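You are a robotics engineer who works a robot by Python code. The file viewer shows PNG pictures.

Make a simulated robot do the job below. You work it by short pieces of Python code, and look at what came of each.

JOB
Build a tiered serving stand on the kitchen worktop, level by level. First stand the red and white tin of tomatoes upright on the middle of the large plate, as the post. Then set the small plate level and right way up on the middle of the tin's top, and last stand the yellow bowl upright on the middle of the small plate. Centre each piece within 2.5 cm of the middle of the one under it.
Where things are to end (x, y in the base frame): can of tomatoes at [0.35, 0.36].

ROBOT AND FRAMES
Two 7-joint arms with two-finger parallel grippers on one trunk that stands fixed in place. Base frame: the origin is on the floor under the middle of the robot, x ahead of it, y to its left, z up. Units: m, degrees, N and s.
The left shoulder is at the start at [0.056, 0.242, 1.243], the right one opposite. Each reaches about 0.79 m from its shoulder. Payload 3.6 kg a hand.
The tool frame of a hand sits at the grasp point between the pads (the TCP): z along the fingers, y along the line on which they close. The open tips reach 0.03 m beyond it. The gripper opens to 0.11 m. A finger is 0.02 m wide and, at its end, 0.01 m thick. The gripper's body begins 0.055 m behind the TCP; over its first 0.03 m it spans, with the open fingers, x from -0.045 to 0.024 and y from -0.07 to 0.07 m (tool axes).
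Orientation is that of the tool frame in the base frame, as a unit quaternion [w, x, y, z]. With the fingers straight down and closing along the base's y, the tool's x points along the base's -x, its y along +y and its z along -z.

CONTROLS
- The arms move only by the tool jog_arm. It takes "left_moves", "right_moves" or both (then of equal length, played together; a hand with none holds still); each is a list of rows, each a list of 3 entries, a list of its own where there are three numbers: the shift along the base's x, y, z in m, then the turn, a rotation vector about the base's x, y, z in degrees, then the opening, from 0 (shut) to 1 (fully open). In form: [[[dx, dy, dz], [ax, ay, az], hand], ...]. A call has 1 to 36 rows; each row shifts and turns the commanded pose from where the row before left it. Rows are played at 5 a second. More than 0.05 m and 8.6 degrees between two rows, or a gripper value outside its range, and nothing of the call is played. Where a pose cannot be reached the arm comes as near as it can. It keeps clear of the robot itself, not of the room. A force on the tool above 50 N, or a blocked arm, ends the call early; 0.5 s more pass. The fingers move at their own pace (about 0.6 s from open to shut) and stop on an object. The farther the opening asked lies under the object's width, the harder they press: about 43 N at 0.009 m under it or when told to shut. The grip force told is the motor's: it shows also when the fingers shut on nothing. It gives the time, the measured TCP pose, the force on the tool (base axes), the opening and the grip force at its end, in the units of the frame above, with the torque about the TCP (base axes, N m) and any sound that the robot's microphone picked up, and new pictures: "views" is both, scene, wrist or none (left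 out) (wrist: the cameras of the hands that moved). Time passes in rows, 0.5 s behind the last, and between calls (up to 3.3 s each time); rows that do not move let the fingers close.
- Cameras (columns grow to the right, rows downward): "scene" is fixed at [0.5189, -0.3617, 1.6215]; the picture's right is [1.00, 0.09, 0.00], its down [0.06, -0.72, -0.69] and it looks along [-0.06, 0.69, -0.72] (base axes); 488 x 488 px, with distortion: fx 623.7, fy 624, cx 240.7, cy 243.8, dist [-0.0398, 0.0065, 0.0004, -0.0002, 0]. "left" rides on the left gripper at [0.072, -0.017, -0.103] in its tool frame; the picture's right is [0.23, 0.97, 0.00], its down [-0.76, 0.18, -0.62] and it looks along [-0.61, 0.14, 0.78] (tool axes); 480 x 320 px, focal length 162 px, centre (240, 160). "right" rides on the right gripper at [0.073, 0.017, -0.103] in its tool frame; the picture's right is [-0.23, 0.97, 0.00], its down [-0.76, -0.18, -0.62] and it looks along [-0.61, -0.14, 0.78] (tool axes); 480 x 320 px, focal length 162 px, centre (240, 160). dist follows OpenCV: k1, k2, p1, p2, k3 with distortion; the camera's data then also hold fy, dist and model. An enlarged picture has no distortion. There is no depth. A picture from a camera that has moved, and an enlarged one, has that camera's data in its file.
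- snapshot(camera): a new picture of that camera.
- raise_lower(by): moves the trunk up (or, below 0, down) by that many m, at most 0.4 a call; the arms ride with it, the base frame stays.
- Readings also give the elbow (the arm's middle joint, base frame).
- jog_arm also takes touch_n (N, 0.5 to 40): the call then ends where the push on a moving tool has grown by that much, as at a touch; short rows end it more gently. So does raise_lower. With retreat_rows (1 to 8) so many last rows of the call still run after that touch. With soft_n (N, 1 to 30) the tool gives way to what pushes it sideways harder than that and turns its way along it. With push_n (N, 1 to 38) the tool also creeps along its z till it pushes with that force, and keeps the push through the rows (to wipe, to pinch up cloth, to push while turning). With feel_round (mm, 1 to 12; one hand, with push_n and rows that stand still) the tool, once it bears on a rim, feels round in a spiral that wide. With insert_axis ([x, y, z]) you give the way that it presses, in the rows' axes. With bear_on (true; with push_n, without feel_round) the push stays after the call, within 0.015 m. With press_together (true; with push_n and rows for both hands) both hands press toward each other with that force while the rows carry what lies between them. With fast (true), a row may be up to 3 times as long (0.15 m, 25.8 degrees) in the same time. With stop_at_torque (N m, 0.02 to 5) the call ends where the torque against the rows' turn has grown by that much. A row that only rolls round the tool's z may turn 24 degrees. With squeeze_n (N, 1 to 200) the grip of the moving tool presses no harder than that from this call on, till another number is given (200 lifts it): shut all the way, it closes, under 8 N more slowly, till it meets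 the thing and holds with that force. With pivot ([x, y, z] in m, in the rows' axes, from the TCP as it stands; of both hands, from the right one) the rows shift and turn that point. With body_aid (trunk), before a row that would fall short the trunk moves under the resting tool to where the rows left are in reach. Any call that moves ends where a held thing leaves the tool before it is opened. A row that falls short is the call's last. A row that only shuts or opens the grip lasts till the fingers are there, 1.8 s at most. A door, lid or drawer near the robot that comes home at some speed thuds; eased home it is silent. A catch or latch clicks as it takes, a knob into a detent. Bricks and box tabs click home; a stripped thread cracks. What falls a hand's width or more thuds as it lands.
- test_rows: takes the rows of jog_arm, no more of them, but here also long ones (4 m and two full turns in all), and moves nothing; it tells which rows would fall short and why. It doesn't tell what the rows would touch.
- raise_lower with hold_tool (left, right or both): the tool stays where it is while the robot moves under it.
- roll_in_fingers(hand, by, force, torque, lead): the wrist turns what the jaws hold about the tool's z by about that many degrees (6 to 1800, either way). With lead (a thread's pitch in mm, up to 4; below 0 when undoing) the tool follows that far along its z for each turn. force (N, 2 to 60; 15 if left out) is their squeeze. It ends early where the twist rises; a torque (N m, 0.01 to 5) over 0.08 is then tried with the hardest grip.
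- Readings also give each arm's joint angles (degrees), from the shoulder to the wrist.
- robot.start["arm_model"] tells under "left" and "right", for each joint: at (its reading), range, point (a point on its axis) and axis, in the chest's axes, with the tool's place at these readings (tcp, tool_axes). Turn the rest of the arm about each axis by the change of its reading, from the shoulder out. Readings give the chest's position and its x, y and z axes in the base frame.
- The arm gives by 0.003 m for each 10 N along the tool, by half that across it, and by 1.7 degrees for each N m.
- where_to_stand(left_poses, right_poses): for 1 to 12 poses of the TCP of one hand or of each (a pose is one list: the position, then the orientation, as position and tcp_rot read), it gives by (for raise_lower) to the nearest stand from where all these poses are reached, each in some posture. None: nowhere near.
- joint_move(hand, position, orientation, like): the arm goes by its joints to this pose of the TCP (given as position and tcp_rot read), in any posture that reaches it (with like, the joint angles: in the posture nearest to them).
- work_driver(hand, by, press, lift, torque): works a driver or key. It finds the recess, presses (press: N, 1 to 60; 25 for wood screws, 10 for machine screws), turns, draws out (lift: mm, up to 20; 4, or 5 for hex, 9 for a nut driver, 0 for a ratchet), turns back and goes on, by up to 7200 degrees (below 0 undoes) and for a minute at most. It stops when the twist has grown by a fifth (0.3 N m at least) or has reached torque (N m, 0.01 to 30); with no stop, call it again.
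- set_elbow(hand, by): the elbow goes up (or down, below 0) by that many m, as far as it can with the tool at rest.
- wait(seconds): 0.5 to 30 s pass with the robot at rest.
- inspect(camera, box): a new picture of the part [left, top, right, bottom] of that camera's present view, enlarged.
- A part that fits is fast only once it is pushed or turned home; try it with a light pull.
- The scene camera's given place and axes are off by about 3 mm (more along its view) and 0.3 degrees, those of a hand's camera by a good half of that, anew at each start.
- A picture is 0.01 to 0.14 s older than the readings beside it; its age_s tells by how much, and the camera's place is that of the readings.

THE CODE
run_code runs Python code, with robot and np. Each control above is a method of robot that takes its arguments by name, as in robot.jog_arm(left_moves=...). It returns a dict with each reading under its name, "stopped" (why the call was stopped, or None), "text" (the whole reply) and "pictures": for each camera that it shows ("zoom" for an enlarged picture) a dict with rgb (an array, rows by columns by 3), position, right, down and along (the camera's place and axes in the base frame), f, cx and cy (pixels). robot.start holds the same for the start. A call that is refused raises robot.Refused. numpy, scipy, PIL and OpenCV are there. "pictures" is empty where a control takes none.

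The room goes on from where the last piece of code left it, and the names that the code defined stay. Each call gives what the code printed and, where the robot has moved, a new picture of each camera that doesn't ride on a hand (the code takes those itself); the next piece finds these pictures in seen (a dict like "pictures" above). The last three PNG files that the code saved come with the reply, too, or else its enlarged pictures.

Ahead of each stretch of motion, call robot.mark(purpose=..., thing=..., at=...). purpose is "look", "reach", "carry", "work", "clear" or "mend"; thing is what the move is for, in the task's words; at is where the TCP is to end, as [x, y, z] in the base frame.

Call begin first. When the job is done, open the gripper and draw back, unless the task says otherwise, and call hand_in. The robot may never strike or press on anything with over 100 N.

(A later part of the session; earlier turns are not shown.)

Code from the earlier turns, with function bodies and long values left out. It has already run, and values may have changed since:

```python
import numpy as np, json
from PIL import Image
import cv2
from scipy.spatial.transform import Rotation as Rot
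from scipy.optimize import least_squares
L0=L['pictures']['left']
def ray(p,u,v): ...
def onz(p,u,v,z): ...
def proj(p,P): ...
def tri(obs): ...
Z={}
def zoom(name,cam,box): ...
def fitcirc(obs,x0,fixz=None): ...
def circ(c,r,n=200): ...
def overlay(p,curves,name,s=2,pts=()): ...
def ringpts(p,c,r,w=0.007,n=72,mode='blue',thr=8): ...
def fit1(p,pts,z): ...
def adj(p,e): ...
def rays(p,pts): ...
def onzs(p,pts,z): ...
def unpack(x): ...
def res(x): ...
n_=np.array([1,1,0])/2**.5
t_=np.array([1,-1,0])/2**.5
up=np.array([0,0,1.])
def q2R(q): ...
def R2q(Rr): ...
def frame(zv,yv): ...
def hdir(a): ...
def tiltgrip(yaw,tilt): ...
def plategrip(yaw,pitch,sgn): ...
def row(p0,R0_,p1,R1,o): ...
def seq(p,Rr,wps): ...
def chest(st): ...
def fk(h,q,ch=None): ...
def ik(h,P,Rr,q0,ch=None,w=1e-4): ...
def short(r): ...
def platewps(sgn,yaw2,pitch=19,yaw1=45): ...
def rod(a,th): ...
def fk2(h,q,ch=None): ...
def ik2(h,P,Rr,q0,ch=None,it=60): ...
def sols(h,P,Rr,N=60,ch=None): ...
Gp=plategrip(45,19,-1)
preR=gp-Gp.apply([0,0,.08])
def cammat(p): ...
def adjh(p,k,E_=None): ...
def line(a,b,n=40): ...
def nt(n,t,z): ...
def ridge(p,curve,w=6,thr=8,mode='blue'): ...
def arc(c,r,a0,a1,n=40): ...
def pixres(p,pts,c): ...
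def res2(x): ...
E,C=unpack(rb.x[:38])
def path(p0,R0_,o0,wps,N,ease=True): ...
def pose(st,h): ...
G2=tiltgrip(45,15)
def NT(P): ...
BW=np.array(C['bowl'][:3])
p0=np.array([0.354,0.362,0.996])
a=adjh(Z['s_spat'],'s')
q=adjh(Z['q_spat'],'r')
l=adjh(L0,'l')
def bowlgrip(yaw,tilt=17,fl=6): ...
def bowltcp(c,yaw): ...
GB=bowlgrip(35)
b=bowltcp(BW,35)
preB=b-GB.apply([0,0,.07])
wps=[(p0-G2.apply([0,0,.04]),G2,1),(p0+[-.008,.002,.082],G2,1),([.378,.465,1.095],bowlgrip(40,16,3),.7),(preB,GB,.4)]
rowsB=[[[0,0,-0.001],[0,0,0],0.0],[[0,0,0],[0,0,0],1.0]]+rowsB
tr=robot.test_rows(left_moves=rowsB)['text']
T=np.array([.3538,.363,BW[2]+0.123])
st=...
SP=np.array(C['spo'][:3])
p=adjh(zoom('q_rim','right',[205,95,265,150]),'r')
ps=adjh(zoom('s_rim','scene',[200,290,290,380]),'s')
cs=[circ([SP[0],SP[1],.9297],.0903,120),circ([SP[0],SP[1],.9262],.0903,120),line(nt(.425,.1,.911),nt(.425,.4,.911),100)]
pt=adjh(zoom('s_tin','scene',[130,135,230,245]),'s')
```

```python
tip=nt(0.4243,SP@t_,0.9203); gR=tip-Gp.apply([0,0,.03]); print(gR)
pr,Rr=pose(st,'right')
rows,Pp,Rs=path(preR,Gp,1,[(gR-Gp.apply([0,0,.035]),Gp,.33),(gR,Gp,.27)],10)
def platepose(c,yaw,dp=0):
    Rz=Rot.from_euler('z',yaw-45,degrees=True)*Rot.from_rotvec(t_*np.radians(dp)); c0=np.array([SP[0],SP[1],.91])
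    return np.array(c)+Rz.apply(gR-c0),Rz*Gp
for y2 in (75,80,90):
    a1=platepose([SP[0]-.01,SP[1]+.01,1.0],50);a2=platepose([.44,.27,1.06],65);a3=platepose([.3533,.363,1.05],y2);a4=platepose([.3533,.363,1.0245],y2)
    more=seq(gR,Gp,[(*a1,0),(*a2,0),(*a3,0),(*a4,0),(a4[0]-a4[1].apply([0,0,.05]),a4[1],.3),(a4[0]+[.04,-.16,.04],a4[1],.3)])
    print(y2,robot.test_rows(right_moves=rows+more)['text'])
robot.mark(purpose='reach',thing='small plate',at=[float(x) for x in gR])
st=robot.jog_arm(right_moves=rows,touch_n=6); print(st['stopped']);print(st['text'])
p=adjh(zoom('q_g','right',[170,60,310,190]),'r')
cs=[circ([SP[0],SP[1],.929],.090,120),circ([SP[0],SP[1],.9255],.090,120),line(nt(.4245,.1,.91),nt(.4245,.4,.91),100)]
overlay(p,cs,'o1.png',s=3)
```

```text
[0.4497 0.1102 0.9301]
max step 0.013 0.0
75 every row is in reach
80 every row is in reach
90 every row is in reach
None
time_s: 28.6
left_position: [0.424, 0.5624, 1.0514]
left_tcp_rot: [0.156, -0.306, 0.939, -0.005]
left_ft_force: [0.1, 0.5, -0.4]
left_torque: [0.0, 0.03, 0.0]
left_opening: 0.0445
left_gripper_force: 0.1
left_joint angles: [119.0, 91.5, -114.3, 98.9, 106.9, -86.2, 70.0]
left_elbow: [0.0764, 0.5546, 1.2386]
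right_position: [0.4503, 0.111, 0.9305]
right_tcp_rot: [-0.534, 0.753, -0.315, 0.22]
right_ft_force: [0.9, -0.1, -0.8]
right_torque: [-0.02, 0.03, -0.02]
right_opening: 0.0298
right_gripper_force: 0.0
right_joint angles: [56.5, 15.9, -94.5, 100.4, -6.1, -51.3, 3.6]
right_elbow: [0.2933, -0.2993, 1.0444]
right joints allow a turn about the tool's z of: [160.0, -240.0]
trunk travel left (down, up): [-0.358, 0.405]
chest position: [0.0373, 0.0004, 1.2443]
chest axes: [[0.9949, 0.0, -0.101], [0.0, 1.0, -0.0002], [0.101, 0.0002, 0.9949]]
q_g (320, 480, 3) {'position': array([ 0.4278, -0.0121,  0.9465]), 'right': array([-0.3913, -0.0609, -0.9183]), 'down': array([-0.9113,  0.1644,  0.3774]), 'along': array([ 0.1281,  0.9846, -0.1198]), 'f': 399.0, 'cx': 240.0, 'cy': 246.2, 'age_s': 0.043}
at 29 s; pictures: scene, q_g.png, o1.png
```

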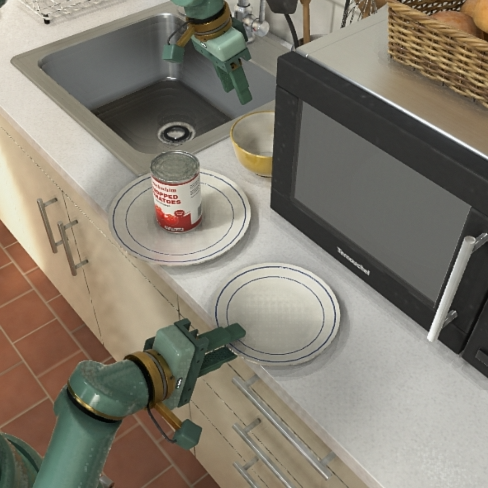

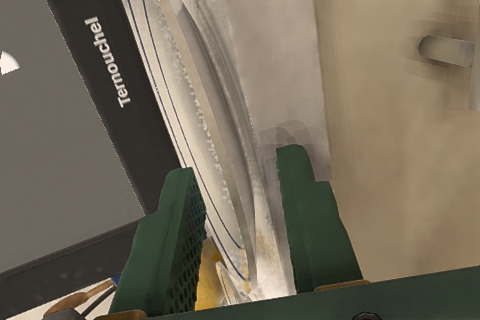

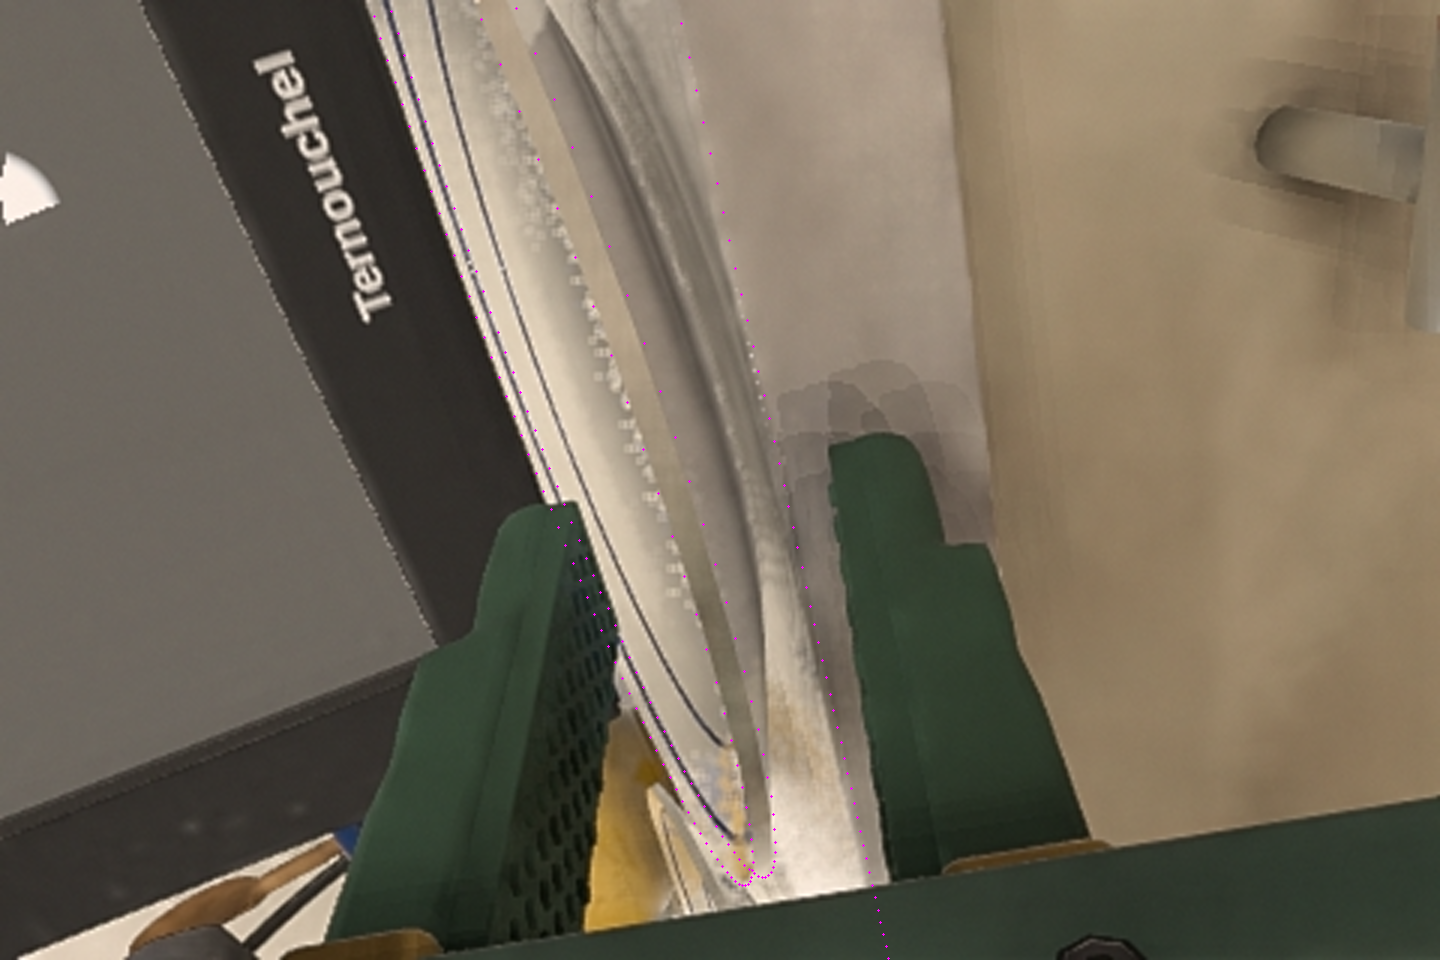

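```python
pr,Rr=pose(st,'right')
def totool(p,u,v,x):
    o,d=ray(p,u,v); o=Rr.inv().apply(o-pr); d=Rr.inv().apply(d); return o+d*(x-o[0])/d[0]
f3=lambda a:(a+.5)/3-.5
for nm,u,v,x in [('upper tip near',577,503,.01),('upper tip far',620,645,-.01),('lower tip near',830,445,.01),('lower far',848,600,-.01)]:
    print(nm,totool(p,f3(u),f3(v),x))
# rim band edges: intersect with cylinder r=0.09
def oncyl(p,u,v,c,r):
    o,d=ray(p,u,v); a=d[:2]@d[:2]; bq=2*d[:2]@(o[:2]-c[:2]); cc=np.sum((o[:2]-c[:2])**2)-r*r
    s=(-bq-np.sqrt(bq*bq-4*a*cc))/2/a; return o+s*d
for u,v in [(693,600),(718,600),(668,500),(692,500),(718,700),(745,700),(605,300),(624,300)]:
    P=oncyl(p,f3(u),f3(v),SP,.09); print((u,v),NT(P),Rr.inv().apply(P-pr))
for u,v in [(752,350),(765,410),(800,570),(835,700)]: print('edge',NT(onz(p,f3(u),f3(v),.91)),NT(onz(p,f3(u),f3(v),.911)))
```

```text
upper tip near [ 0.01   -0.0137  0.0242]
upper tip far [-0.01   -0.014   0.0231]
lower tip near [0.01   0.0168 0.0255]
lower far [-0.01    0.0155  0.0235]
(693, 600) [0.4025 0.2448 0.9289] [ 0.0049 -0.0004  0.0058]
(718, 600) [0.4025 0.2437 0.9262] [0.0038 0.0021 0.0067]
(668, 500) [0.4038 0.2562 0.9282] [ 0.0163 -0.0003  0.0073]
(692, 500) [0.4037 0.2553 0.9258] [0.0154 0.0021 0.008 ]
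(718, 700) [0.4028 0.231  0.9293] [-0.0089 -0.0008  0.006 ]
(745, 700) [0.403  0.2295 0.9262] [-0.0105  0.0021  0.0072]
(605, 300) [0.4097 0.2755 0.9277] [ 0.0356 -0.0018  0.013 ]
(624, 300) [0.4094 0.275  0.9259] [ 0.0351 -0.0001  0.0134]
edge [0.4252 0.2599 0.91  ] [0.4217 0.2613 0.911 ]
edge [0.4254 0.2523 0.91  ] [0.4218 0.2538 0.911 ]
edge [0.4256 0.2293 0.91  ] [0.4221 0.2315 0.911 ]
edge [0.4226 0.2092 0.91  ] [0.4191 0.2119 0.911 ]
at 29 s; pictures: none, as the robot has not moved
```

```python
st=robot.jog_arm(right_moves=[[[0,0,0],[0,0,0],0.12],[[0,0,0],[0,0,0],0.0],[[0,0,0],[0,0,0],0.0],[[0,0,0],[0,0,0],0.0]]); print(st['stopped']);print(st['text'])
p=adjh(zoom('q_g2','right',[170,60,310,190]),'r')
overlay(p,cs,'o1.png',s=2)
```

```text
None
time_s: 29.8
left_position: [0.4239, 0.5623, 1.0514]
left_tcp_rot: [0.156, -0.306, 0.939, -0.005]
left_ft_force: [0.9, -0.2, 0.2]
left_mean force: [-0.07, 0.02, 0.19]
left_torque: [0.02, -0.02, 0.0]
left_opening: 0.0445
left_gripper_force: 0.0
left_joint angles: [119.0, 91.5, -114.3, 98.8, 106.9, -86.2, 70.0]
left_elbow: [0.0764, 0.5546, 1.2386]
right_position: [0.4501, 0.1112, 0.931]
right_tcp_rot: [-0.534, 0.753, -0.315, 0.22]
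right_ft_force: [-0.2, 0.9, 1.9]
right_mean force: [0.29, -0.18, 1.1]
right_torque: [-0.03, 0.04, -0.03]
right_opening: 0.0034
right_gripper_force: 43.1
right_joint angles: [56.6, 15.9, -94.5, 100.4, -5.8, -51.6, 3.5]
right_elbow: [0.2933, -0.2993, 1.0444]
right joints allow a turn about the tool's z of: [160.0, -240.0]
trunk travel left (down, up): [-0.358, 0.405]
chest position: [0.0372, 0.0003, 1.2443]
chest axes: [[0.9949, 0.0, -0.1009], [0.0, 1.0, -0.0002], [0.1009, 0.0002, 0.9949]]
q_g2 (320, 480, 3) {'position': array([ 0.4273, -0.0132,  0.9475]), 'right': array([-0.3919, -0.0628, -0.9179]), 'down': array([-0.9111,  0.1655,  0.3776]), 'along': array([ 0.1281,  0.9842, -0.1221]), 'f': 399.0, 'cx': 240.0, 'cy': 246.2, 'age_s': 0.042}
at 30 s; pictures: scene, q_g2.png, o1.png
```

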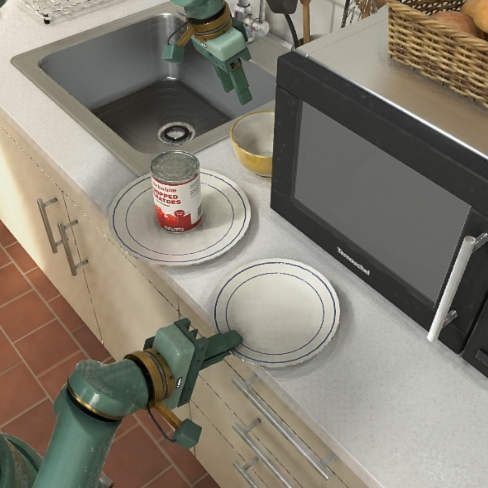

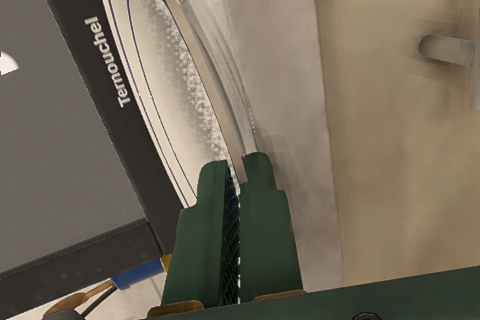

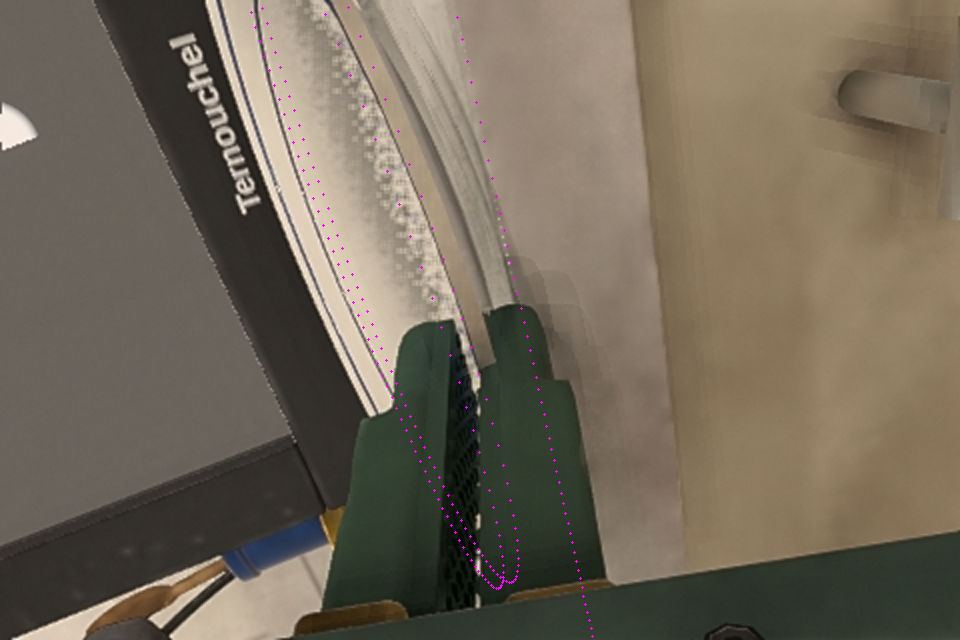

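```python
def ring3(c,rv,r,dz,a0=0,a1=360,n=120):
    t=np.radians(np.linspace(a0,a1,n)); return np.array(c)+Rot.from_rotvec([rv[0],rv[1],0]).apply(np.c_[r*np.cos(t),r*np.sin(t),np.full(n,dz)])
RINGS=[(0.0831,0.0),(0.068,-0.0053)]
def cres(p,pts,curve):
    cv=proj(p,curve); d=np.linalg.norm(cv[None]-pts[:,None],axis=2); i=d.argmin(1); m=len(cv)-1
    tn=cv[(i+1)%m]-cv[(i-1)%m]; tn/=np.linalg.norm(tn,axis=1)[:,None]; e=pts-cv[i]
    return (e[:,0]*tn[:,1]-e[:,1]*tn[:,0])*np.linalg.norm(curve[i]-p['position'],axis=1)/p['f']*1000
def fitplate(views,x0,ws=(12,7,4,3)):
    x=np.array(x0,float)
    for w in ws:
        obs=[]
        for p,(a0,a1) in views:
            for r,dz in RINGS:
                pts=ridge(p,ring3(x[:3],x[3:],r,dz,a0,a1,70),w=w,thr=14)
                if len(pts): obs.append((p,pts,r,dz))
        f=lambda x:np.concatenate([cres(p,pts,ring3(x[:3],x[3:],r,dz,n=721)) for p,pts,r,dz in obs])
        r_=least_squares(f,x,loss='cauchy',f_scale=0.5,x_scale=[.001]*3+[.01]*2); x=r_.x
    nrm=Rot.from_rotvec([x[3],x[4],0]).apply(up)
    print('centre',x[:3],'normal',nrm,'tilt',round(np.degrees(np.hypot(*x[3:])),2),'med',round(np.median(np.abs(r_.fun)),2),[len(o[1]) for o in obs])
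    return x
ps=adjh(zoom('s_p','scene',[200,240,355,395]),'s'); pq=adjh(zoom('q_p','right',[150,0,320,150]),'r')
xp=fitplate([(ps,(0,360)),(pq,(-30,120))],np.r_[SP+[0,0,.004],(t_*np.radians(3))[:2]])
rc=[ring3(xp[:3],xp[3:],r,dz) for r,dz in RINGS]
overlay(ps,rc,'o1.png');overlay(pq,rc,'o2.png')
```

```text
s_p (488, 488, 3) {'position': array([ 0.5189, -0.3617,  1.6215]), 'right': array([0.9961, 0.0878, 0.    ]), 'down': array([ 0.0637, -0.7222, -0.6887]), 'along': array([-0.0605,  0.6861, -0.725 ]), 'f': 1958.1, 'cx': 127.8, 'cy': 11.9, 'age_s': 0.062}
q_p (320, 480, 3) {'position': array([ 0.4273, -0.0132,  0.9475]), 'right': array([-0.3919, -0.0628, -0.9179]), 'down': array([-0.9111,  0.1655,  0.3776]), 'along': array([ 0.1281,  0.9842, -0.1221]), 'f': 345.8, 'cx': 250.7, 'cy': 341.3, 'age_s': 0.042}
centre [0.5167 0.1777 0.9318] normal [-0.0661 -0.0715  0.9952] tilt 5.59 med 0.08 [66, 66, 61, 60]
at 30 s; pictures: q_p.png, o1.png, o2.png
```

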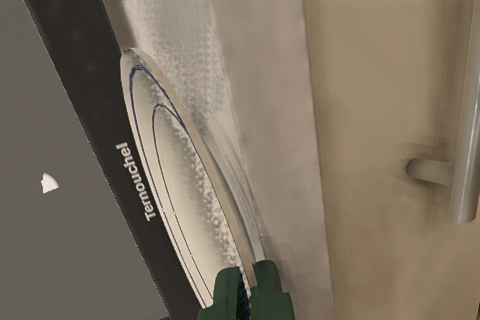

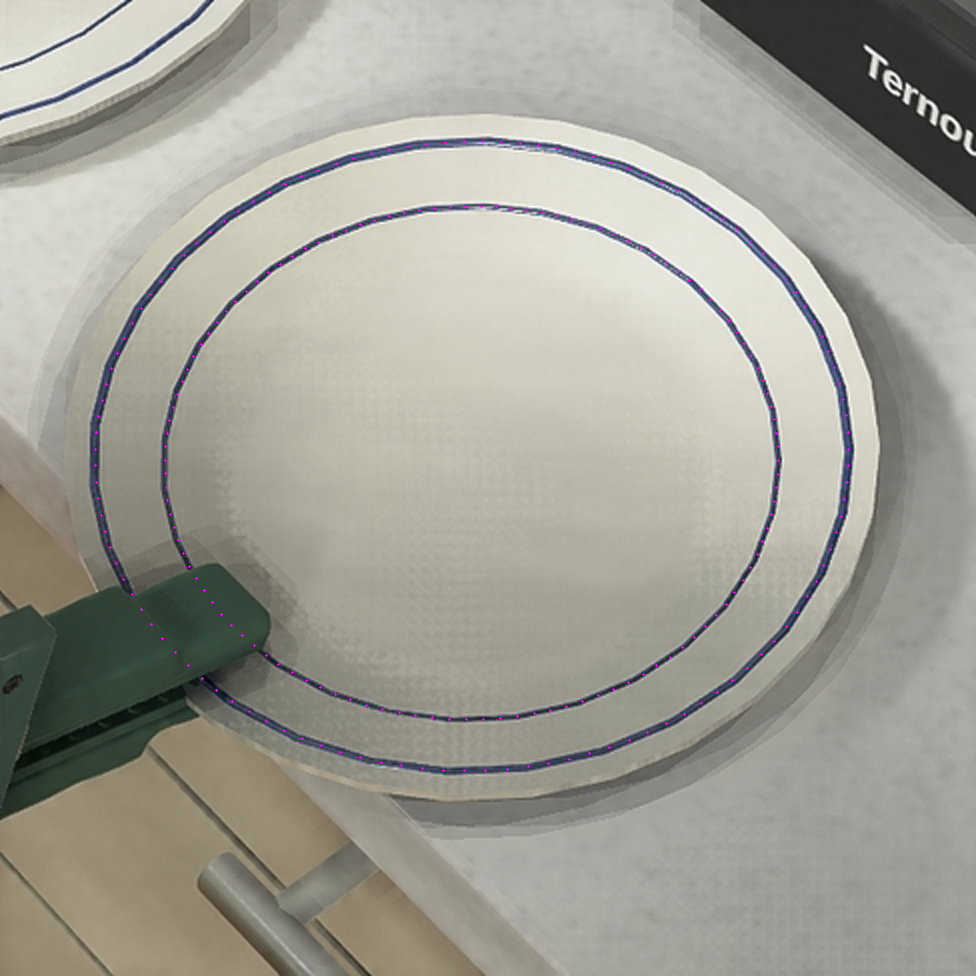

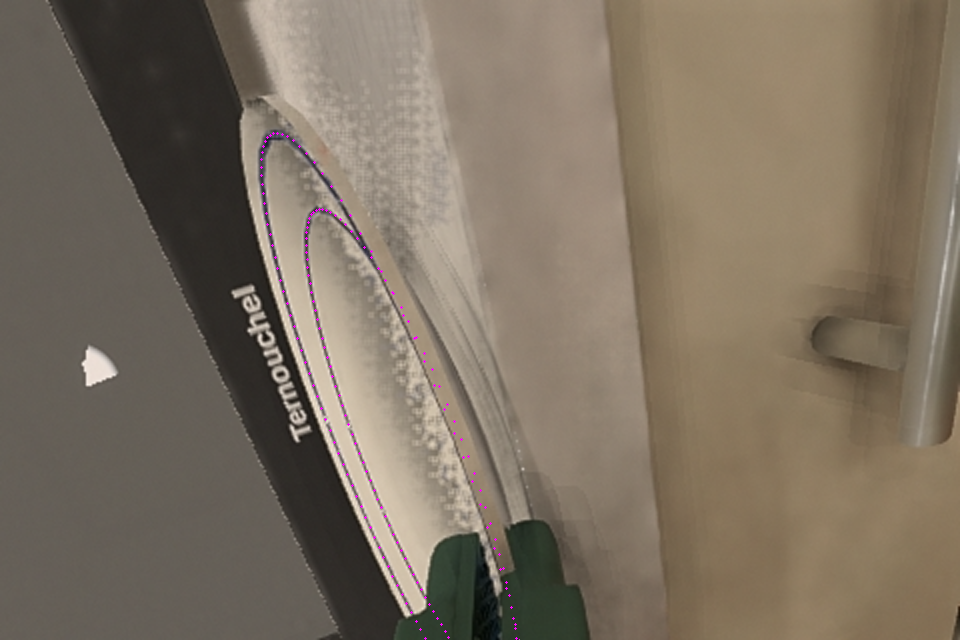

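```python
pr,Rr=pose(st,'right')
cT=Rr.inv().apply(xp[:3]-pr); nT=Rr.inv().apply(Rot.from_rotvec([xp[3],xp[4],0]).apply(up)); print(cT,nT)
def objpath(p0,R0_,cT,wps,N):
    _,Pc,Rs=path(p0+R0_.apply(cT),R0_,0,[(c,R_,0) for c,R_ in wps],N)
    Pt=[c-R_.apply(cT) for c,R_ in zip(Pc,Rs)]
    rows=[row(Pt[i],Rs[i],Pt[i+1],Rs[i+1],0.0) for i in range(N)]
    print('tcp max step',max(np.linalg.norm(r[0]) for r in rows))
    return rows,Pc,Pt,Rs
def Rpl(yaw,dp): return Rot.from_euler('z',yaw-45,degrees=True)*Rot.from_rotvec(-t_*np.radians(dp))*Rr
print(Rpl(80,4.5).apply(nT))
TIN=np.array([0.3533,0.363,1.0245])
rows,Pc,Pt,Rs=objpath(pr,Rr,cT,[([.514,.179,.99],Rpl(46,1)),([.485,.212,1.062],Rpl(54,3)),([.40,.31,1.082],Rpl(72,4.5)),(TIN+[0,0,.042],Rpl(80,4.5))],28)
for c in Pc[::2]: print(c,round(np.linalg.norm((c-TIN)[:2]),3))
tr=robot.test_rows(right_moves=rows)['text'];print(tr)
if tr.startswith('every'):
    robot.mark(purpose='carry',thing='small plate',at=[float(x) for x in Pt[-1]-[0,0,.025]])
    st=robot.jog_arm(right_moves=rows+[[[0,0,0],[0,0,0],0.0]]*2); print(st['stopped']);print(st['text'])
    pr,Rr=pose(st,'right')
    ps=adjh(zoom('s_p','scene',[90,80,265,255]),'s'); pq=adjh(zoom('q_p','right',[150,0,320,150]),'r')
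    nn=Rr.apply(nT); xp=fitplate([(ps,(0,360)),(pq,(5,155))],np.r_[pr+Rr.apply(cT),-nn[1],nn[0]])
    rc=[ring3(xp[:3],xp[3:],r,dz) for r,dz in RINGS]+[circ(TIN,.0378,60)]
    overlay(ps,rc,'o1.png');overlay(pq,rc,'o2.png')
```

```text
[-0.0003 -0.032   0.0885] [-0.0009 -0.9062 -0.4229]
[ 0.0005 -0.0193  0.9998]
max step 0.0164 2.1
tcp max step 0.01597822514163751
[0.5167 0.1777 0.9318] 0.247
[0.5166 0.1777 0.9407] 0.247
[0.5158 0.1781 0.9639] 0.246
[0.5139 0.1791 0.9912] 0.244
[0.5078 0.1855 1.0201] 0.235
[0.4967 0.1983 1.0472] 0.218
[0.4841 0.2131 1.0626] 0.199
[0.469  0.2304 1.0696] 0.176
[0.4506 0.2517 1.0753] 0.148
[0.4305 0.2749 1.0794] 0.117
[0.4105 0.298  1.0817] 0.087
[0.3918 0.3194 1.0814] 0.058
[0.3734 0.3402 1.0761] 0.03
[0.3588 0.3568 1.0694] 0.008
[0.3533 0.363  1.0665] 0.0
every row is in reach
stopped in row 12 (right hand): the held thing left the tool; the commanded pose is now the measured one
time_s: 32.5
left_position: [0.4241, 0.5621, 1.0515]
left_tcp_rot: [0.156, -0.306, 0.939, -0.005]
left_ft_force: [0.0, -0.1, -0.7]
left_torque: [0.01, 0.02, 0.03]
left_opening: 0.0445
left_gripper_force: 0.1
left_joint angles: [119.1, 91.5, -114.2, 98.9, 107.0, -86.5, 70.1]
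left_elbow: [0.0782, 0.5544, 1.239]
right_position: [0.4362, 0.1263, 1.0563]
right_tcp_rot: [-0.529, 0.783, -0.272, 0.183]
right_ft_force: [-0.5, -0.3, 0.1]
right_torque: [0.0, 0.01, -0.02]
right_opening: 0.0
right_gripper_force: 32.9
right_joint angles: [74.5, 16.2, -91.7, 114.9, 24.4, -60.4, -4.8]
right_elbow: [0.345, -0.3017, 1.1281]
right joints allow a turn about the tool's z of: [160.0, -260.0]
trunk travel left (down, up): [-0.357, 0.406]
chest position: [0.0372, -0.0004, 1.2431]
chest axes: [[0.9948, 0.0, -0.1017], [0.0, 1.0, 0.0001], [0.1017, -0.0001, 0.9948]]
stopped in row 12 (right hand): the held thing left the tool; the commanded pose is now the measured one
s_p (488, 488, 3) {'position': array([ 0.5189, -0.3617,  1.6215]), 'right': array([0.9961, 0.0878, 0.    ]), 'down': array([ 0.0637, -0.7222, -0.6887]), 'along': array([-0.0605,  0.6861, -0.725 ]), 'f': 1731.2, 'cx': 420.3, 'cy': 456.8, 'age_s': 0.052}
q_p (320, 480, 3) {'position': array([0.429 , 0.0009, 1.0774]), 'right': array([-0.4038, -0.1455, -0.9033]), 'down': array([-0.9149,  0.0718,  0.3974]), 'along': array([ 0.007 ,  0.9867, -0.1621]), 'f': 345.8, 'cx': 250.7, 'cy': 341.3, 'age_s': 0.032}
Traceback (most recent call last):
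  File "code33", line 21, in <module>
    nn=Rr.apply(nT); xp=fitplate([(ps,(0,360)),(pq,(5,155))],np.r_[pr+Rr.apply(cT),-nn[1],nn[0]])
                        ~~~~~~~~^^^^^^^^^^^^^^^^^^^^^^^^^^^^^^^^^^^^^^^^^^^^^^^^^^^^^^^^^^^^^^^^^
  File "code32", line 18, in fitplate
    r_=least_squares(f,x,loss='cauchy',f_scale=0.5,x_scale=[.001]*3+[.01]*2); x=r_.x
  File "code32", line 17, in <lambda>
    f=lambda x:np.concatenate([cres(p,pts,ring3(x[:3],x[3:],r,dz,n=721)) for p,pts,r,dz in obs])
               ~~~~~~~~~~~~~~^^^^^^^^^^^^^^^^^^^^^^^^^^^^^^^^^^^^^^^^^^^^^^^^^^^^^^^^^^^^^^^^^^^
ValueError: need at least one array to concatenate
at 33 s; pictures: scene, s_p.png, q_p.png
```

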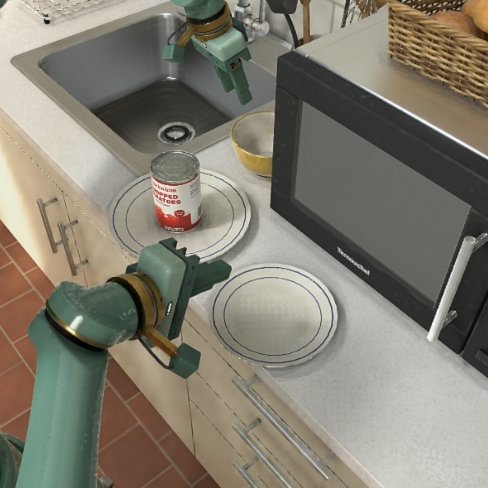

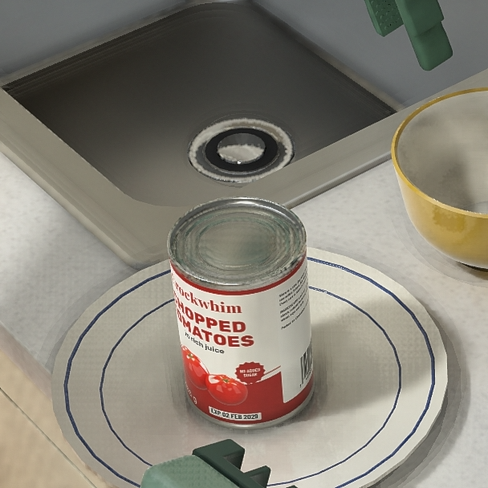

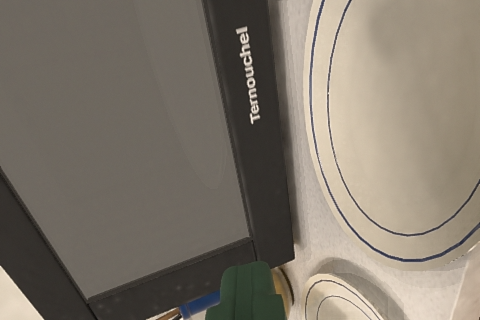

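```python
ps=adjh(zoom('s_p','scene',[195,240,350,395]),'s'); pq=adjh(zoom('q_p','right',[240,0,400,150]),'r')
xp=fitplate([(ps,(0,360)),(pq,(0,360))],np.r_[SP+[-.003,0,0],0,0])
print(NT(xp[:3]),NT(SP))
# underside, from the earlier side views
pg=adjh(Z['q_g'],'r')
for u,v in [(553,15),(620,130),(680,290),(730,440),(758,560),(765,650)]:
    print('dark line',[ (z,round(np.linalg.norm((onz(pg,f3(u),f3(v),z)-SP)[:2]),4)) for z in (.91,.912,.914,.916)])
im=cv2.resize(Z['q_g']['rgb'][0:320,120:340],None,fx=3,fy=3,interpolation=cv2.INTER_CUBIC)
im2=cv2.resize(Z['q_g2']['rgb'][0:320,120:340],None,fx=3,fy=3,interpolation=cv2.INTER_CUBIC)
Image.fromarray(np.hstack([im,im2])).save('o1.png')
```

```text
s_p (488, 488, 3) {'position': array([ 0.5189, -0.3617,  1.6215]), 'right': array([0.9961, 0.0878, 0.    ]), 'down': array([ 0.0637, -0.7222, -0.6887]), 'along': array([-0.0605,  0.6861, -0.725 ]), 'f': 1958.1, 'cx': 143.7, 'cy': 11.9, 'age_s': 0.052}
q_p (320, 480, 3) {'position': array([0.429 , 0.0009, 1.0774]), 'right': array([-0.4038, -0.1455, -0.9033]), 'down': array([-0.9149,  0.0718,  0.3974]), 'along': array([ 0.007 ,  0.9867, -0.1621]), 'f': 345.8, 'cx': 69.3, 'cy': 341.3, 'age_s': 0.032}
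centre [0.5145 0.1782 0.9248] normal [-0.0134 -0.0013  0.9999] tilt 0.77 med 0.21 [59, 67, 47, 52]
[0.4898 0.2378 0.9248] [0.4924 0.2401 0.9273]
dark line [(0.91, np.float64(0.0517)), (0.912, np.float64(0.0544)), (0.914, np.float64(0.0589)), (0.916, np.float64(0.0648))]
dark line [(0.91, np.float64(0.0478)), (0.912, np.float64(0.0548)), (0.914, np.float64(0.0625)), (0.916, np.float64(0.0706))]
dark line [(0.91, np.float64(0.0436)), (0.912, np.float64(0.0525)), (0.914, np.float64(0.0615)), (0.916, np.float64(0.0704))]
dark line [(0.91, np.float64(0.046)), (0.912, np.float64(0.0544)), (0.914, np.float64(0.063)), (0.916, np.float64(0.0716))]
dark line [(0.91, np.float64(0.0492)), (0.912, np.float64(0.0554)), (0.914, np.float64(0.0624)), (0.916, np.float64(0.0701))]
dark line [(0.91, np.float64(0.0549)), (0.912, np.float64(0.0567)), (0.914, np.float64(0.0605)), (0.916, np.float64(0.0657))]
at 33 s; pictures: s_p.png, q_p.png, o1.png
```

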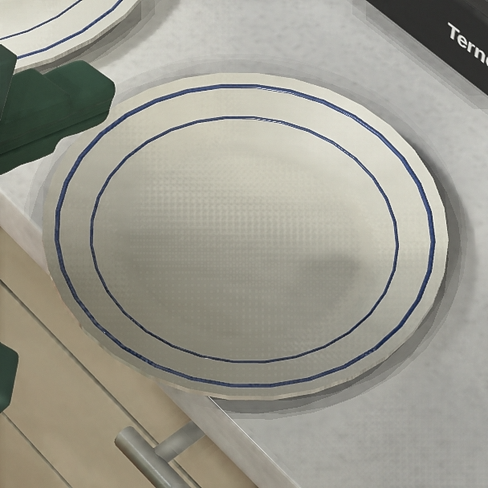

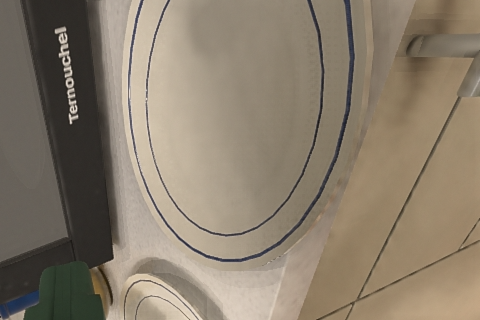

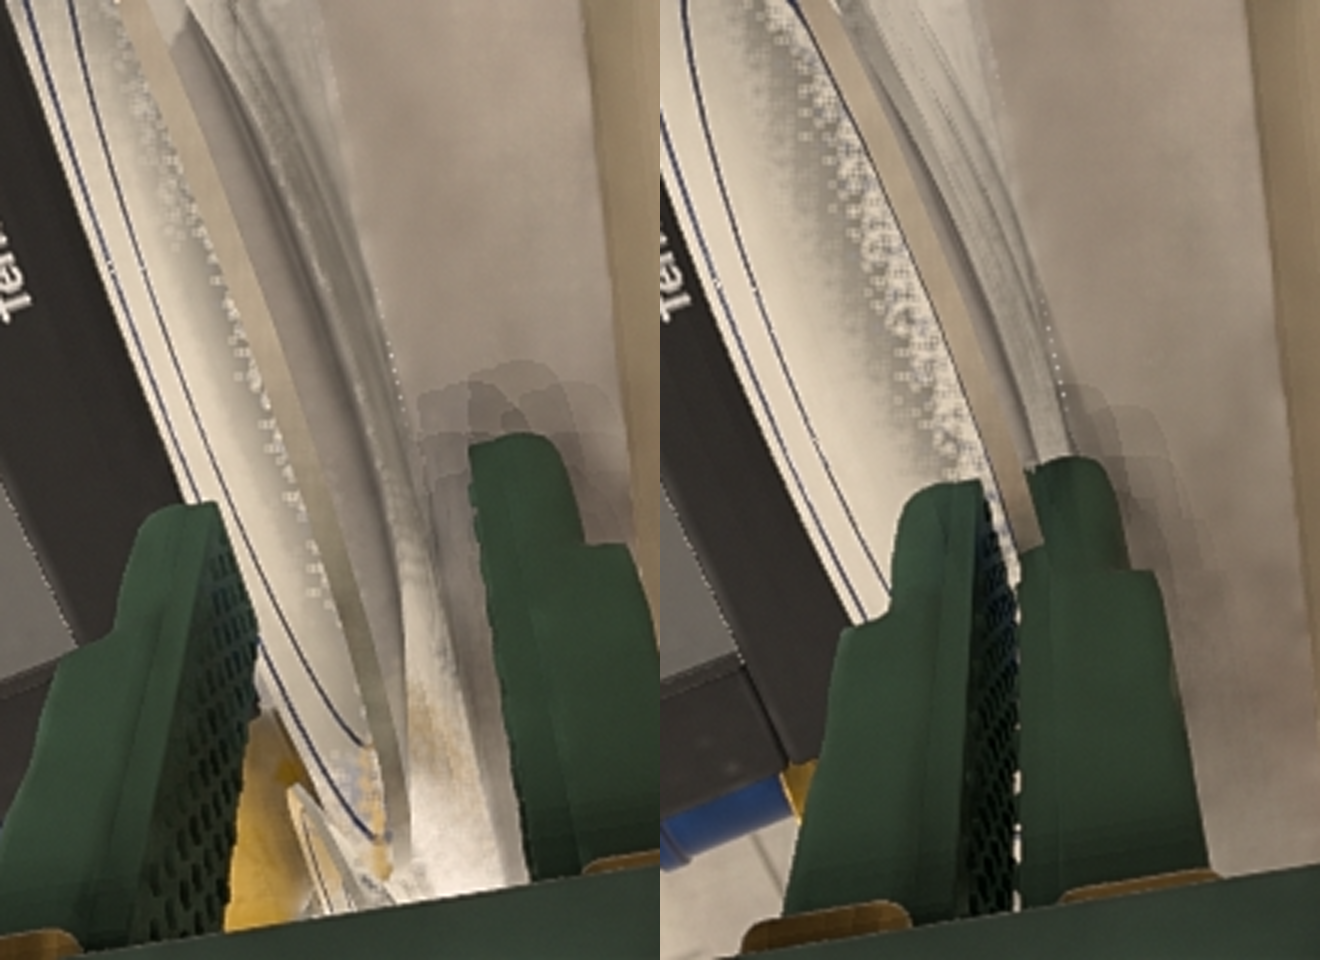

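```python
def fitflat(p,c):
    out=[]
    for r,dz in RINGS:
        cc=np.array(c)+[0,0,dz]; pts=ridge(p,circ(cc,r,70),w=9,thr=14); f=fit1(p,pts,cc[2]); out.append(f[0]); print(f)
    return np.r_[np.mean(out,0)[:2],c[2]]
SP1=fitflat(ps,[.5145,.1775,.9273]); print(SP1,NT(SP1))
pr,Rr=pose(st,'right')
Gs=plategrip(45,24,-1); tip=nt(0.4238,SP1@t_,0.9212); gS=tip-Gs.apply([0,0,.03]); print(gS)
rows,Pp,Rs=path(pr,Rr,0,[(nt(.362,.23,1.015),plategrip(48,23,-1),.25),(gS-Gs.apply([0,0,.045])+[0,0,.004],Gs,.3),(gS-Gs.apply([0,0,.025]),Gs,.28),(gS,Gs,.27)],18)
for p_,R_ in zip(Pp,Rs): print(NT(p_),NT(p_+R_.apply([0,.016,.03])),NT(p_+R_.apply([0,-.016,.03])))
print(robot.test_rows(right_moves=rows)['text'])
```

```text
(array([0.5145, 0.1768, 0.0831]), np.float64(0.16), 70)
(array([0.5142, 0.1768, 0.068 ]), np.float64(0.1), 70)
[0.5143 0.1768 0.9273] [0.4887 0.2387 0.9273]
[0.4491 0.1115 0.9334]
max step 0.0131 0.79
[0.3977 0.2191 1.0563] [0.4194 0.2165 1.0303] [0.4313 0.2152 1.0599]
[0.396  0.2196 1.0551] [0.4177 0.217  1.029 ] [0.4296 0.2157 1.0587]
[0.3917 0.2206 1.0519] [0.4134 0.2182 1.0258] [0.4253 0.2169 1.0555]
[0.3852 0.2221 1.0468] [0.4068 0.22   1.0206] [0.4189 0.2188 1.0503]
[0.3771 0.2242 1.0394] [0.3986 0.2223 1.0131] [0.4108 0.2213 1.0427]
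[0.3697 0.2263 1.0308] [0.3912 0.2247 1.0045] [0.4035 0.2238 1.034 ]
[0.3643 0.2284 1.0218] [0.3857 0.2271 0.9954] [0.3981 0.2264 1.0249]
[0.3614 0.2306 1.0123] [0.3827 0.2296 0.9858] [0.3952 0.229  1.0152]
[0.3593 0.2328 1.0011] [0.3805 0.232  0.9746] [0.3931 0.2316 1.004 ]
[0.3575 0.2348 0.9889] [0.3786 0.2343 0.9623] [0.3914 0.234  0.9916]
[0.3561 0.2366 0.9766] [0.3771 0.2363 0.9499] [0.39   0.2362 0.9792]
[0.3553 0.2379 0.9653] [0.3762 0.2378 0.9385] [0.3892 0.2378 0.9678]
[0.3553 0.2387 0.9561] [0.3762 0.2387 0.9293] [0.3892 0.2387 0.9585]
[0.3619 0.2388 0.9492] [0.3828 0.2388 0.9224] [0.3958 0.2388 0.9516]
[0.3736 0.2387 0.9435] [0.3945 0.2387 0.9167] [0.4076 0.2387 0.9459]
[0.383  0.2387 0.9388] [0.4039 0.2387 0.912 ] [0.4169 0.2387 0.9413]
[0.39   0.2387 0.9358] [0.4109 0.2387 0.909 ] [0.4239 0.2387 0.9382]
[0.3945 0.2387 0.9341] [0.4154 0.2387 0.9072] [0.4284 0.2387 0.9365]
[0.3964 0.2387 0.9334] [0.4173 0.2387 0.9066] [0.4303 0.2387 0.9358]
every row is in reach
at 33 s; pictures: scene
```

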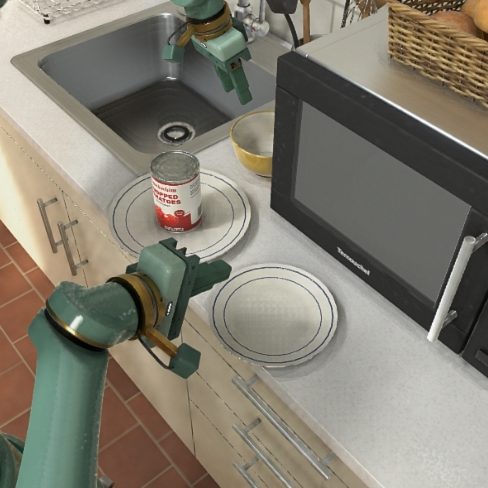

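```python
robot.mark(purpose='mend',thing='small plate',at=[float(x) for x in gS])
st=robot.jog_arm(right_moves=rows); print(st['stopped'],st['right_position'],st['right_ft_force'])
pq0=zoom('q_h0','right',[200,95,290,175])
st=robot.jog_arm(right_moves=[[[0,0,0],[0,0,0],0.12],[[0,0,0],[0,0,0],0.0],[[0,0,0],[0,0,0],0.0]]); print(st['stopped'])
def show(st,h): print({k[len(h)+1:]:v for k,v in st.items() if k.startswith(h+'_')})
show(st,'right')
ps=adjh(zoom('s_p','scene',[195,240,350,395]),'s'); pq=adjh(zoom('q_p','right',[150,0,320,150]),'r')
xp=fitplate([(ps,(0,360)),(pq,(-30,120))],np.r_[SP1,0,0])
pq1=zoom('q_h1','right',[200,95,290,175])
Image.fromarray(np.hstack([cv2.resize(p['rgb'][:,60:420],None,fx=2,fy=2,interpolation=cv2.INTER_CUBIC) for p in (pq0,pq1)])).save('o1.png')
```

```text
None [0.4478, 0.1115, 0.9317] [0.2, 0.1, -0.7]
q_h0 (320, 480, 3) {'position': array([ 0.4276, -0.0118,  0.9593]), 'right': array([-0.444 , -0.1208, -0.8879]), 'down': array([-0.8885,  0.1873,  0.4189]), 'along': array([ 0.1157,  0.9749, -0.1904]), 'f': 648.4, 'cx': 220.0, 'cy': 260.0, 'age_s': 0.03}
None
{'position': [0.4483, 0.1115, 0.9317], 'tcp_rot': [-0.502, 0.776, -0.321, 0.208], 'ft_force': [0.4, 0.0, 0.0], 'mean force': [-0.1, -0.19, 0.21], 'torque': [-0.18, 0.18, 0.03], 'opening': 0.0033, 'gripper_force': 42.8, 'joint angles': [60.6, 15.2, -96.0, 102.1, 5.1, -55.2, 0.4], 'elbow': [0.3053, -0.2945, 1.0599]}
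s_p (488, 488, 3) {'position': array([ 0.5189, -0.3617,  1.6215]), 'right': array([0.9961, 0.0878, 0.    ]), 'down': array([ 0.0637, -0.7222, -0.6887]), 'along': array([-0.0605,  0.6861, -0.725 ]), 'f': 1958.1, 'cx': 143.7, 'cy': 11.9, 'age_s': 0.05}
q_p (320, 480, 3) {'position': array([ 0.4286, -0.0107,  0.9589]), 'right': array([-0.4412, -0.124 , -0.8888]), 'down': array([-0.8903,  0.1851,  0.4161]), 'along': array([ 0.1129,  0.9749, -0.1921]), 'f': 345.8, 'cx': 250.7, 'cy': 341.3, 'age_s': 0.03}
centre [0.5144 0.1773 0.9269] normal [-0.0139 -0.0036  0.9999] tilt 0.82 med 0.09 [66, 65, 61, 61]
q_h1 (320, 480, 3) {'position': array([ 0.4286, -0.0107,  0.9589]), 'right': array([-0.4412, -0.124 , -0.8888]), 'down': array([-0.8903,  0.1851,  0.4161]), 'along': array([ 0.1129,  0.9749, -0.1921]), 'f': 648.4, 'cx': 220.0, 'cy': 260.0, 'age_s': 0.03}
at 38 s; pictures: scene, q_p.png, q_h1.png, o1.png
```

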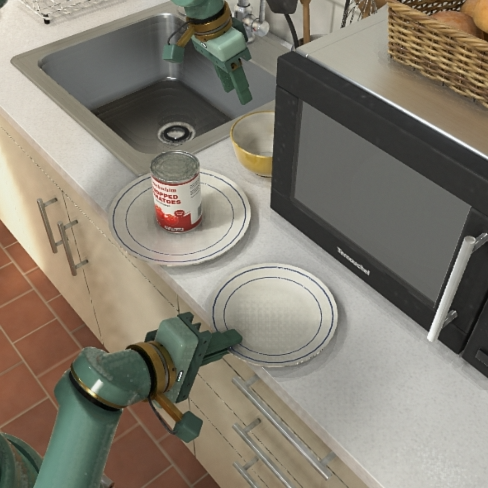

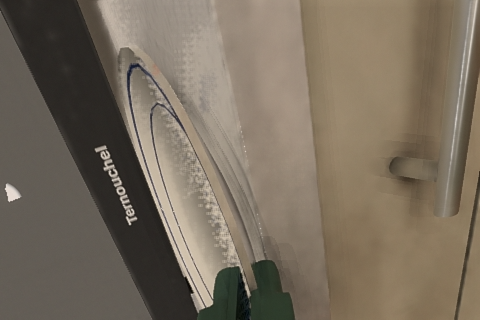

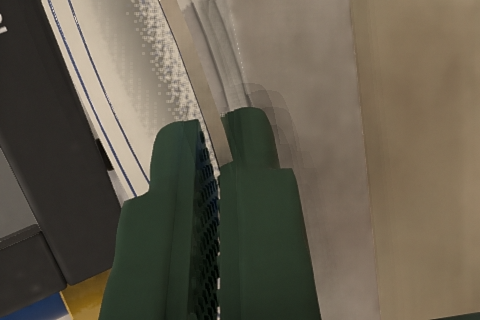

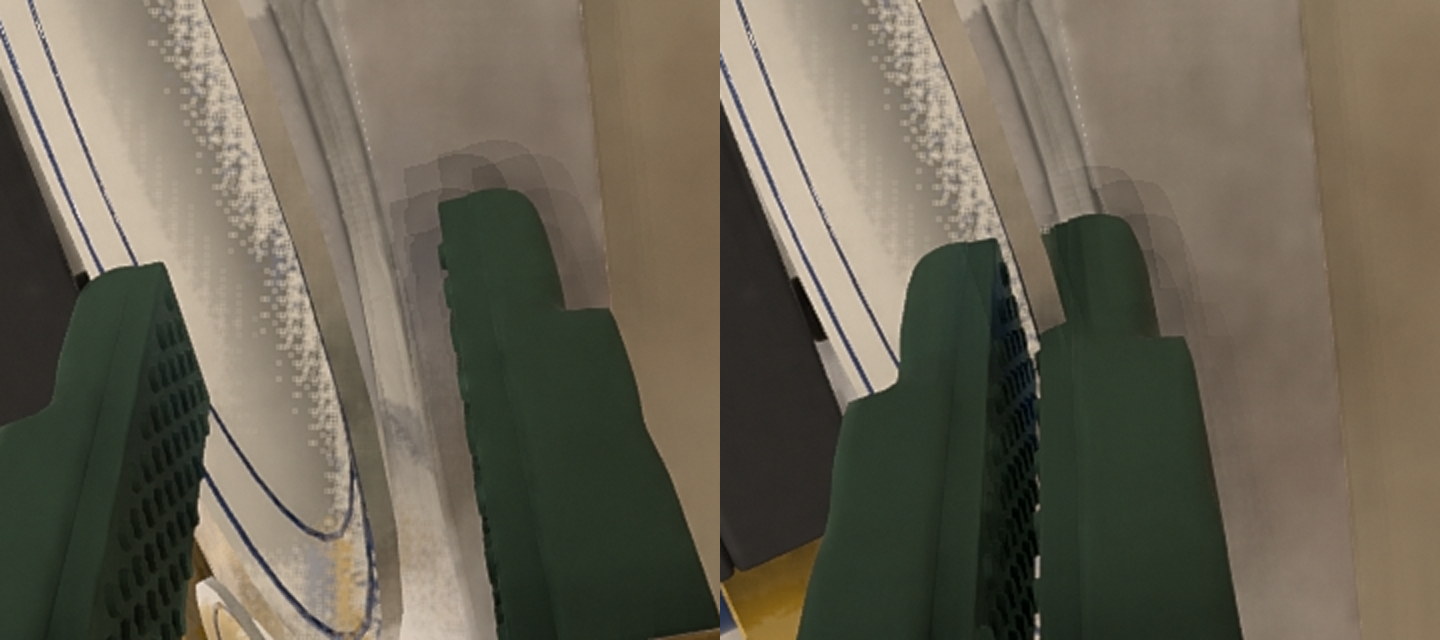

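```python
w=robot.wait(seconds=1.0); show(w,'right')
```

```text
{'position': [0.4477, 0.1117, 0.9315], 'tcp_rot': [-0.502, 0.776, -0.321, 0.208], 'ft_force': [-0.1, 0.2, 0.3], 'mean force': [0.13, -0.07, -0.01], 'torque': [-0.17, 0.13, -0.01], 'opening': 0.0033, 'gripper_force': 42.9, 'joint angles': [60.5, 15.2, -96.0, 102.0, 5.0, -55.2, 0.4], 'elbow': [0.3069, -0.2955, 1.0646]}
at 39 s; pictures: scene
```

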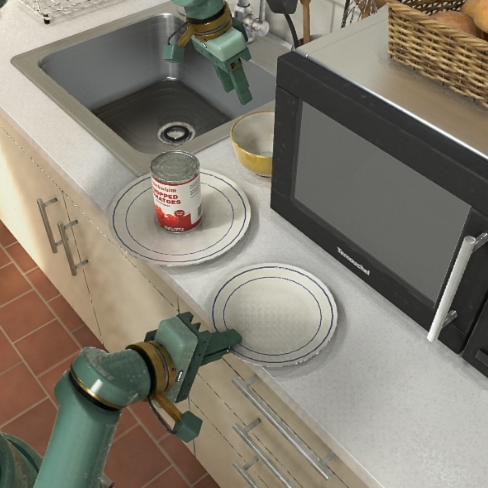

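```python
pr,Rr=pose(w,'right')
rows,_,_=path(pr,Rr,0,[(pr-n_*0.021,Rr,0)],7)
robot.mark(purpose='mend',thing='small plate',at=[float(x) for x in pr-n_*0.021])
st=robot.jog_arm(right_moves=rows); print(st['stopped']); show(st,'right')
ps=adjh(zoom('s_p','scene',[185,245,340,400]),'s'); pq=adjh(zoom('q_p','right',[150,0,320,150]),'r')
xp=fitplate([(ps,(0,360)),(pq,(-30,120))],np.r_[SP1-n_*.021,0,0]); print(NT(xp[:3]))
```

```text
max step 0.0054 0.0
None
{'position': [0.4343, 0.0975, 0.9337], 'tcp_rot': [-0.502, 0.776, -0.321, 0.208], 'ft_force': [0.0, 0.6, -0.8], 'torque': [-0.15, 0.15, -0.03], 'opening': 0.0033, 'gripper_force': 43.2, 'joint angles': [59.9, 17.9, -97.0, 106.4, 4.1, -57.5, 1.8], 'elbow': [0.3041, -0.3114, 1.0604]}
s_p (488, 488, 3) {'position': array([ 0.5189, -0.3617,  1.6215]), 'right': array([0.9961, 0.0878, 0.    ]), 'down': array([ 0.0637, -0.7222, -0.6887]), 'along': array([-0.0605,  0.6861, -0.725 ]), 'f': 1958.1, 'cx': 175.1, 'cy': -3.7, 'age_s': 0.085}
q_p (320, 480, 3) {'position': array([ 0.4126, -0.0253,  0.9606]), 'right': array([-0.4423, -0.1238, -0.8883]), 'down': array([-0.8893,  0.1894,  0.4164]), 'along': array([ 0.1167,  0.974 , -0.1938]), 'f': 345.8, 'cx': 250.7, 'cy': 341.3, 'age_s': 0.032}
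centre [0.4997 0.1631 0.928 ] normal [-0.0154 -0.0028  0.9999] tilt 0.9 med 0.09 [66, 65, 61, 61]
[0.4686 0.238  0.928 ]
at 41 s; pictures: scene, s_p.png, q_p.png
```

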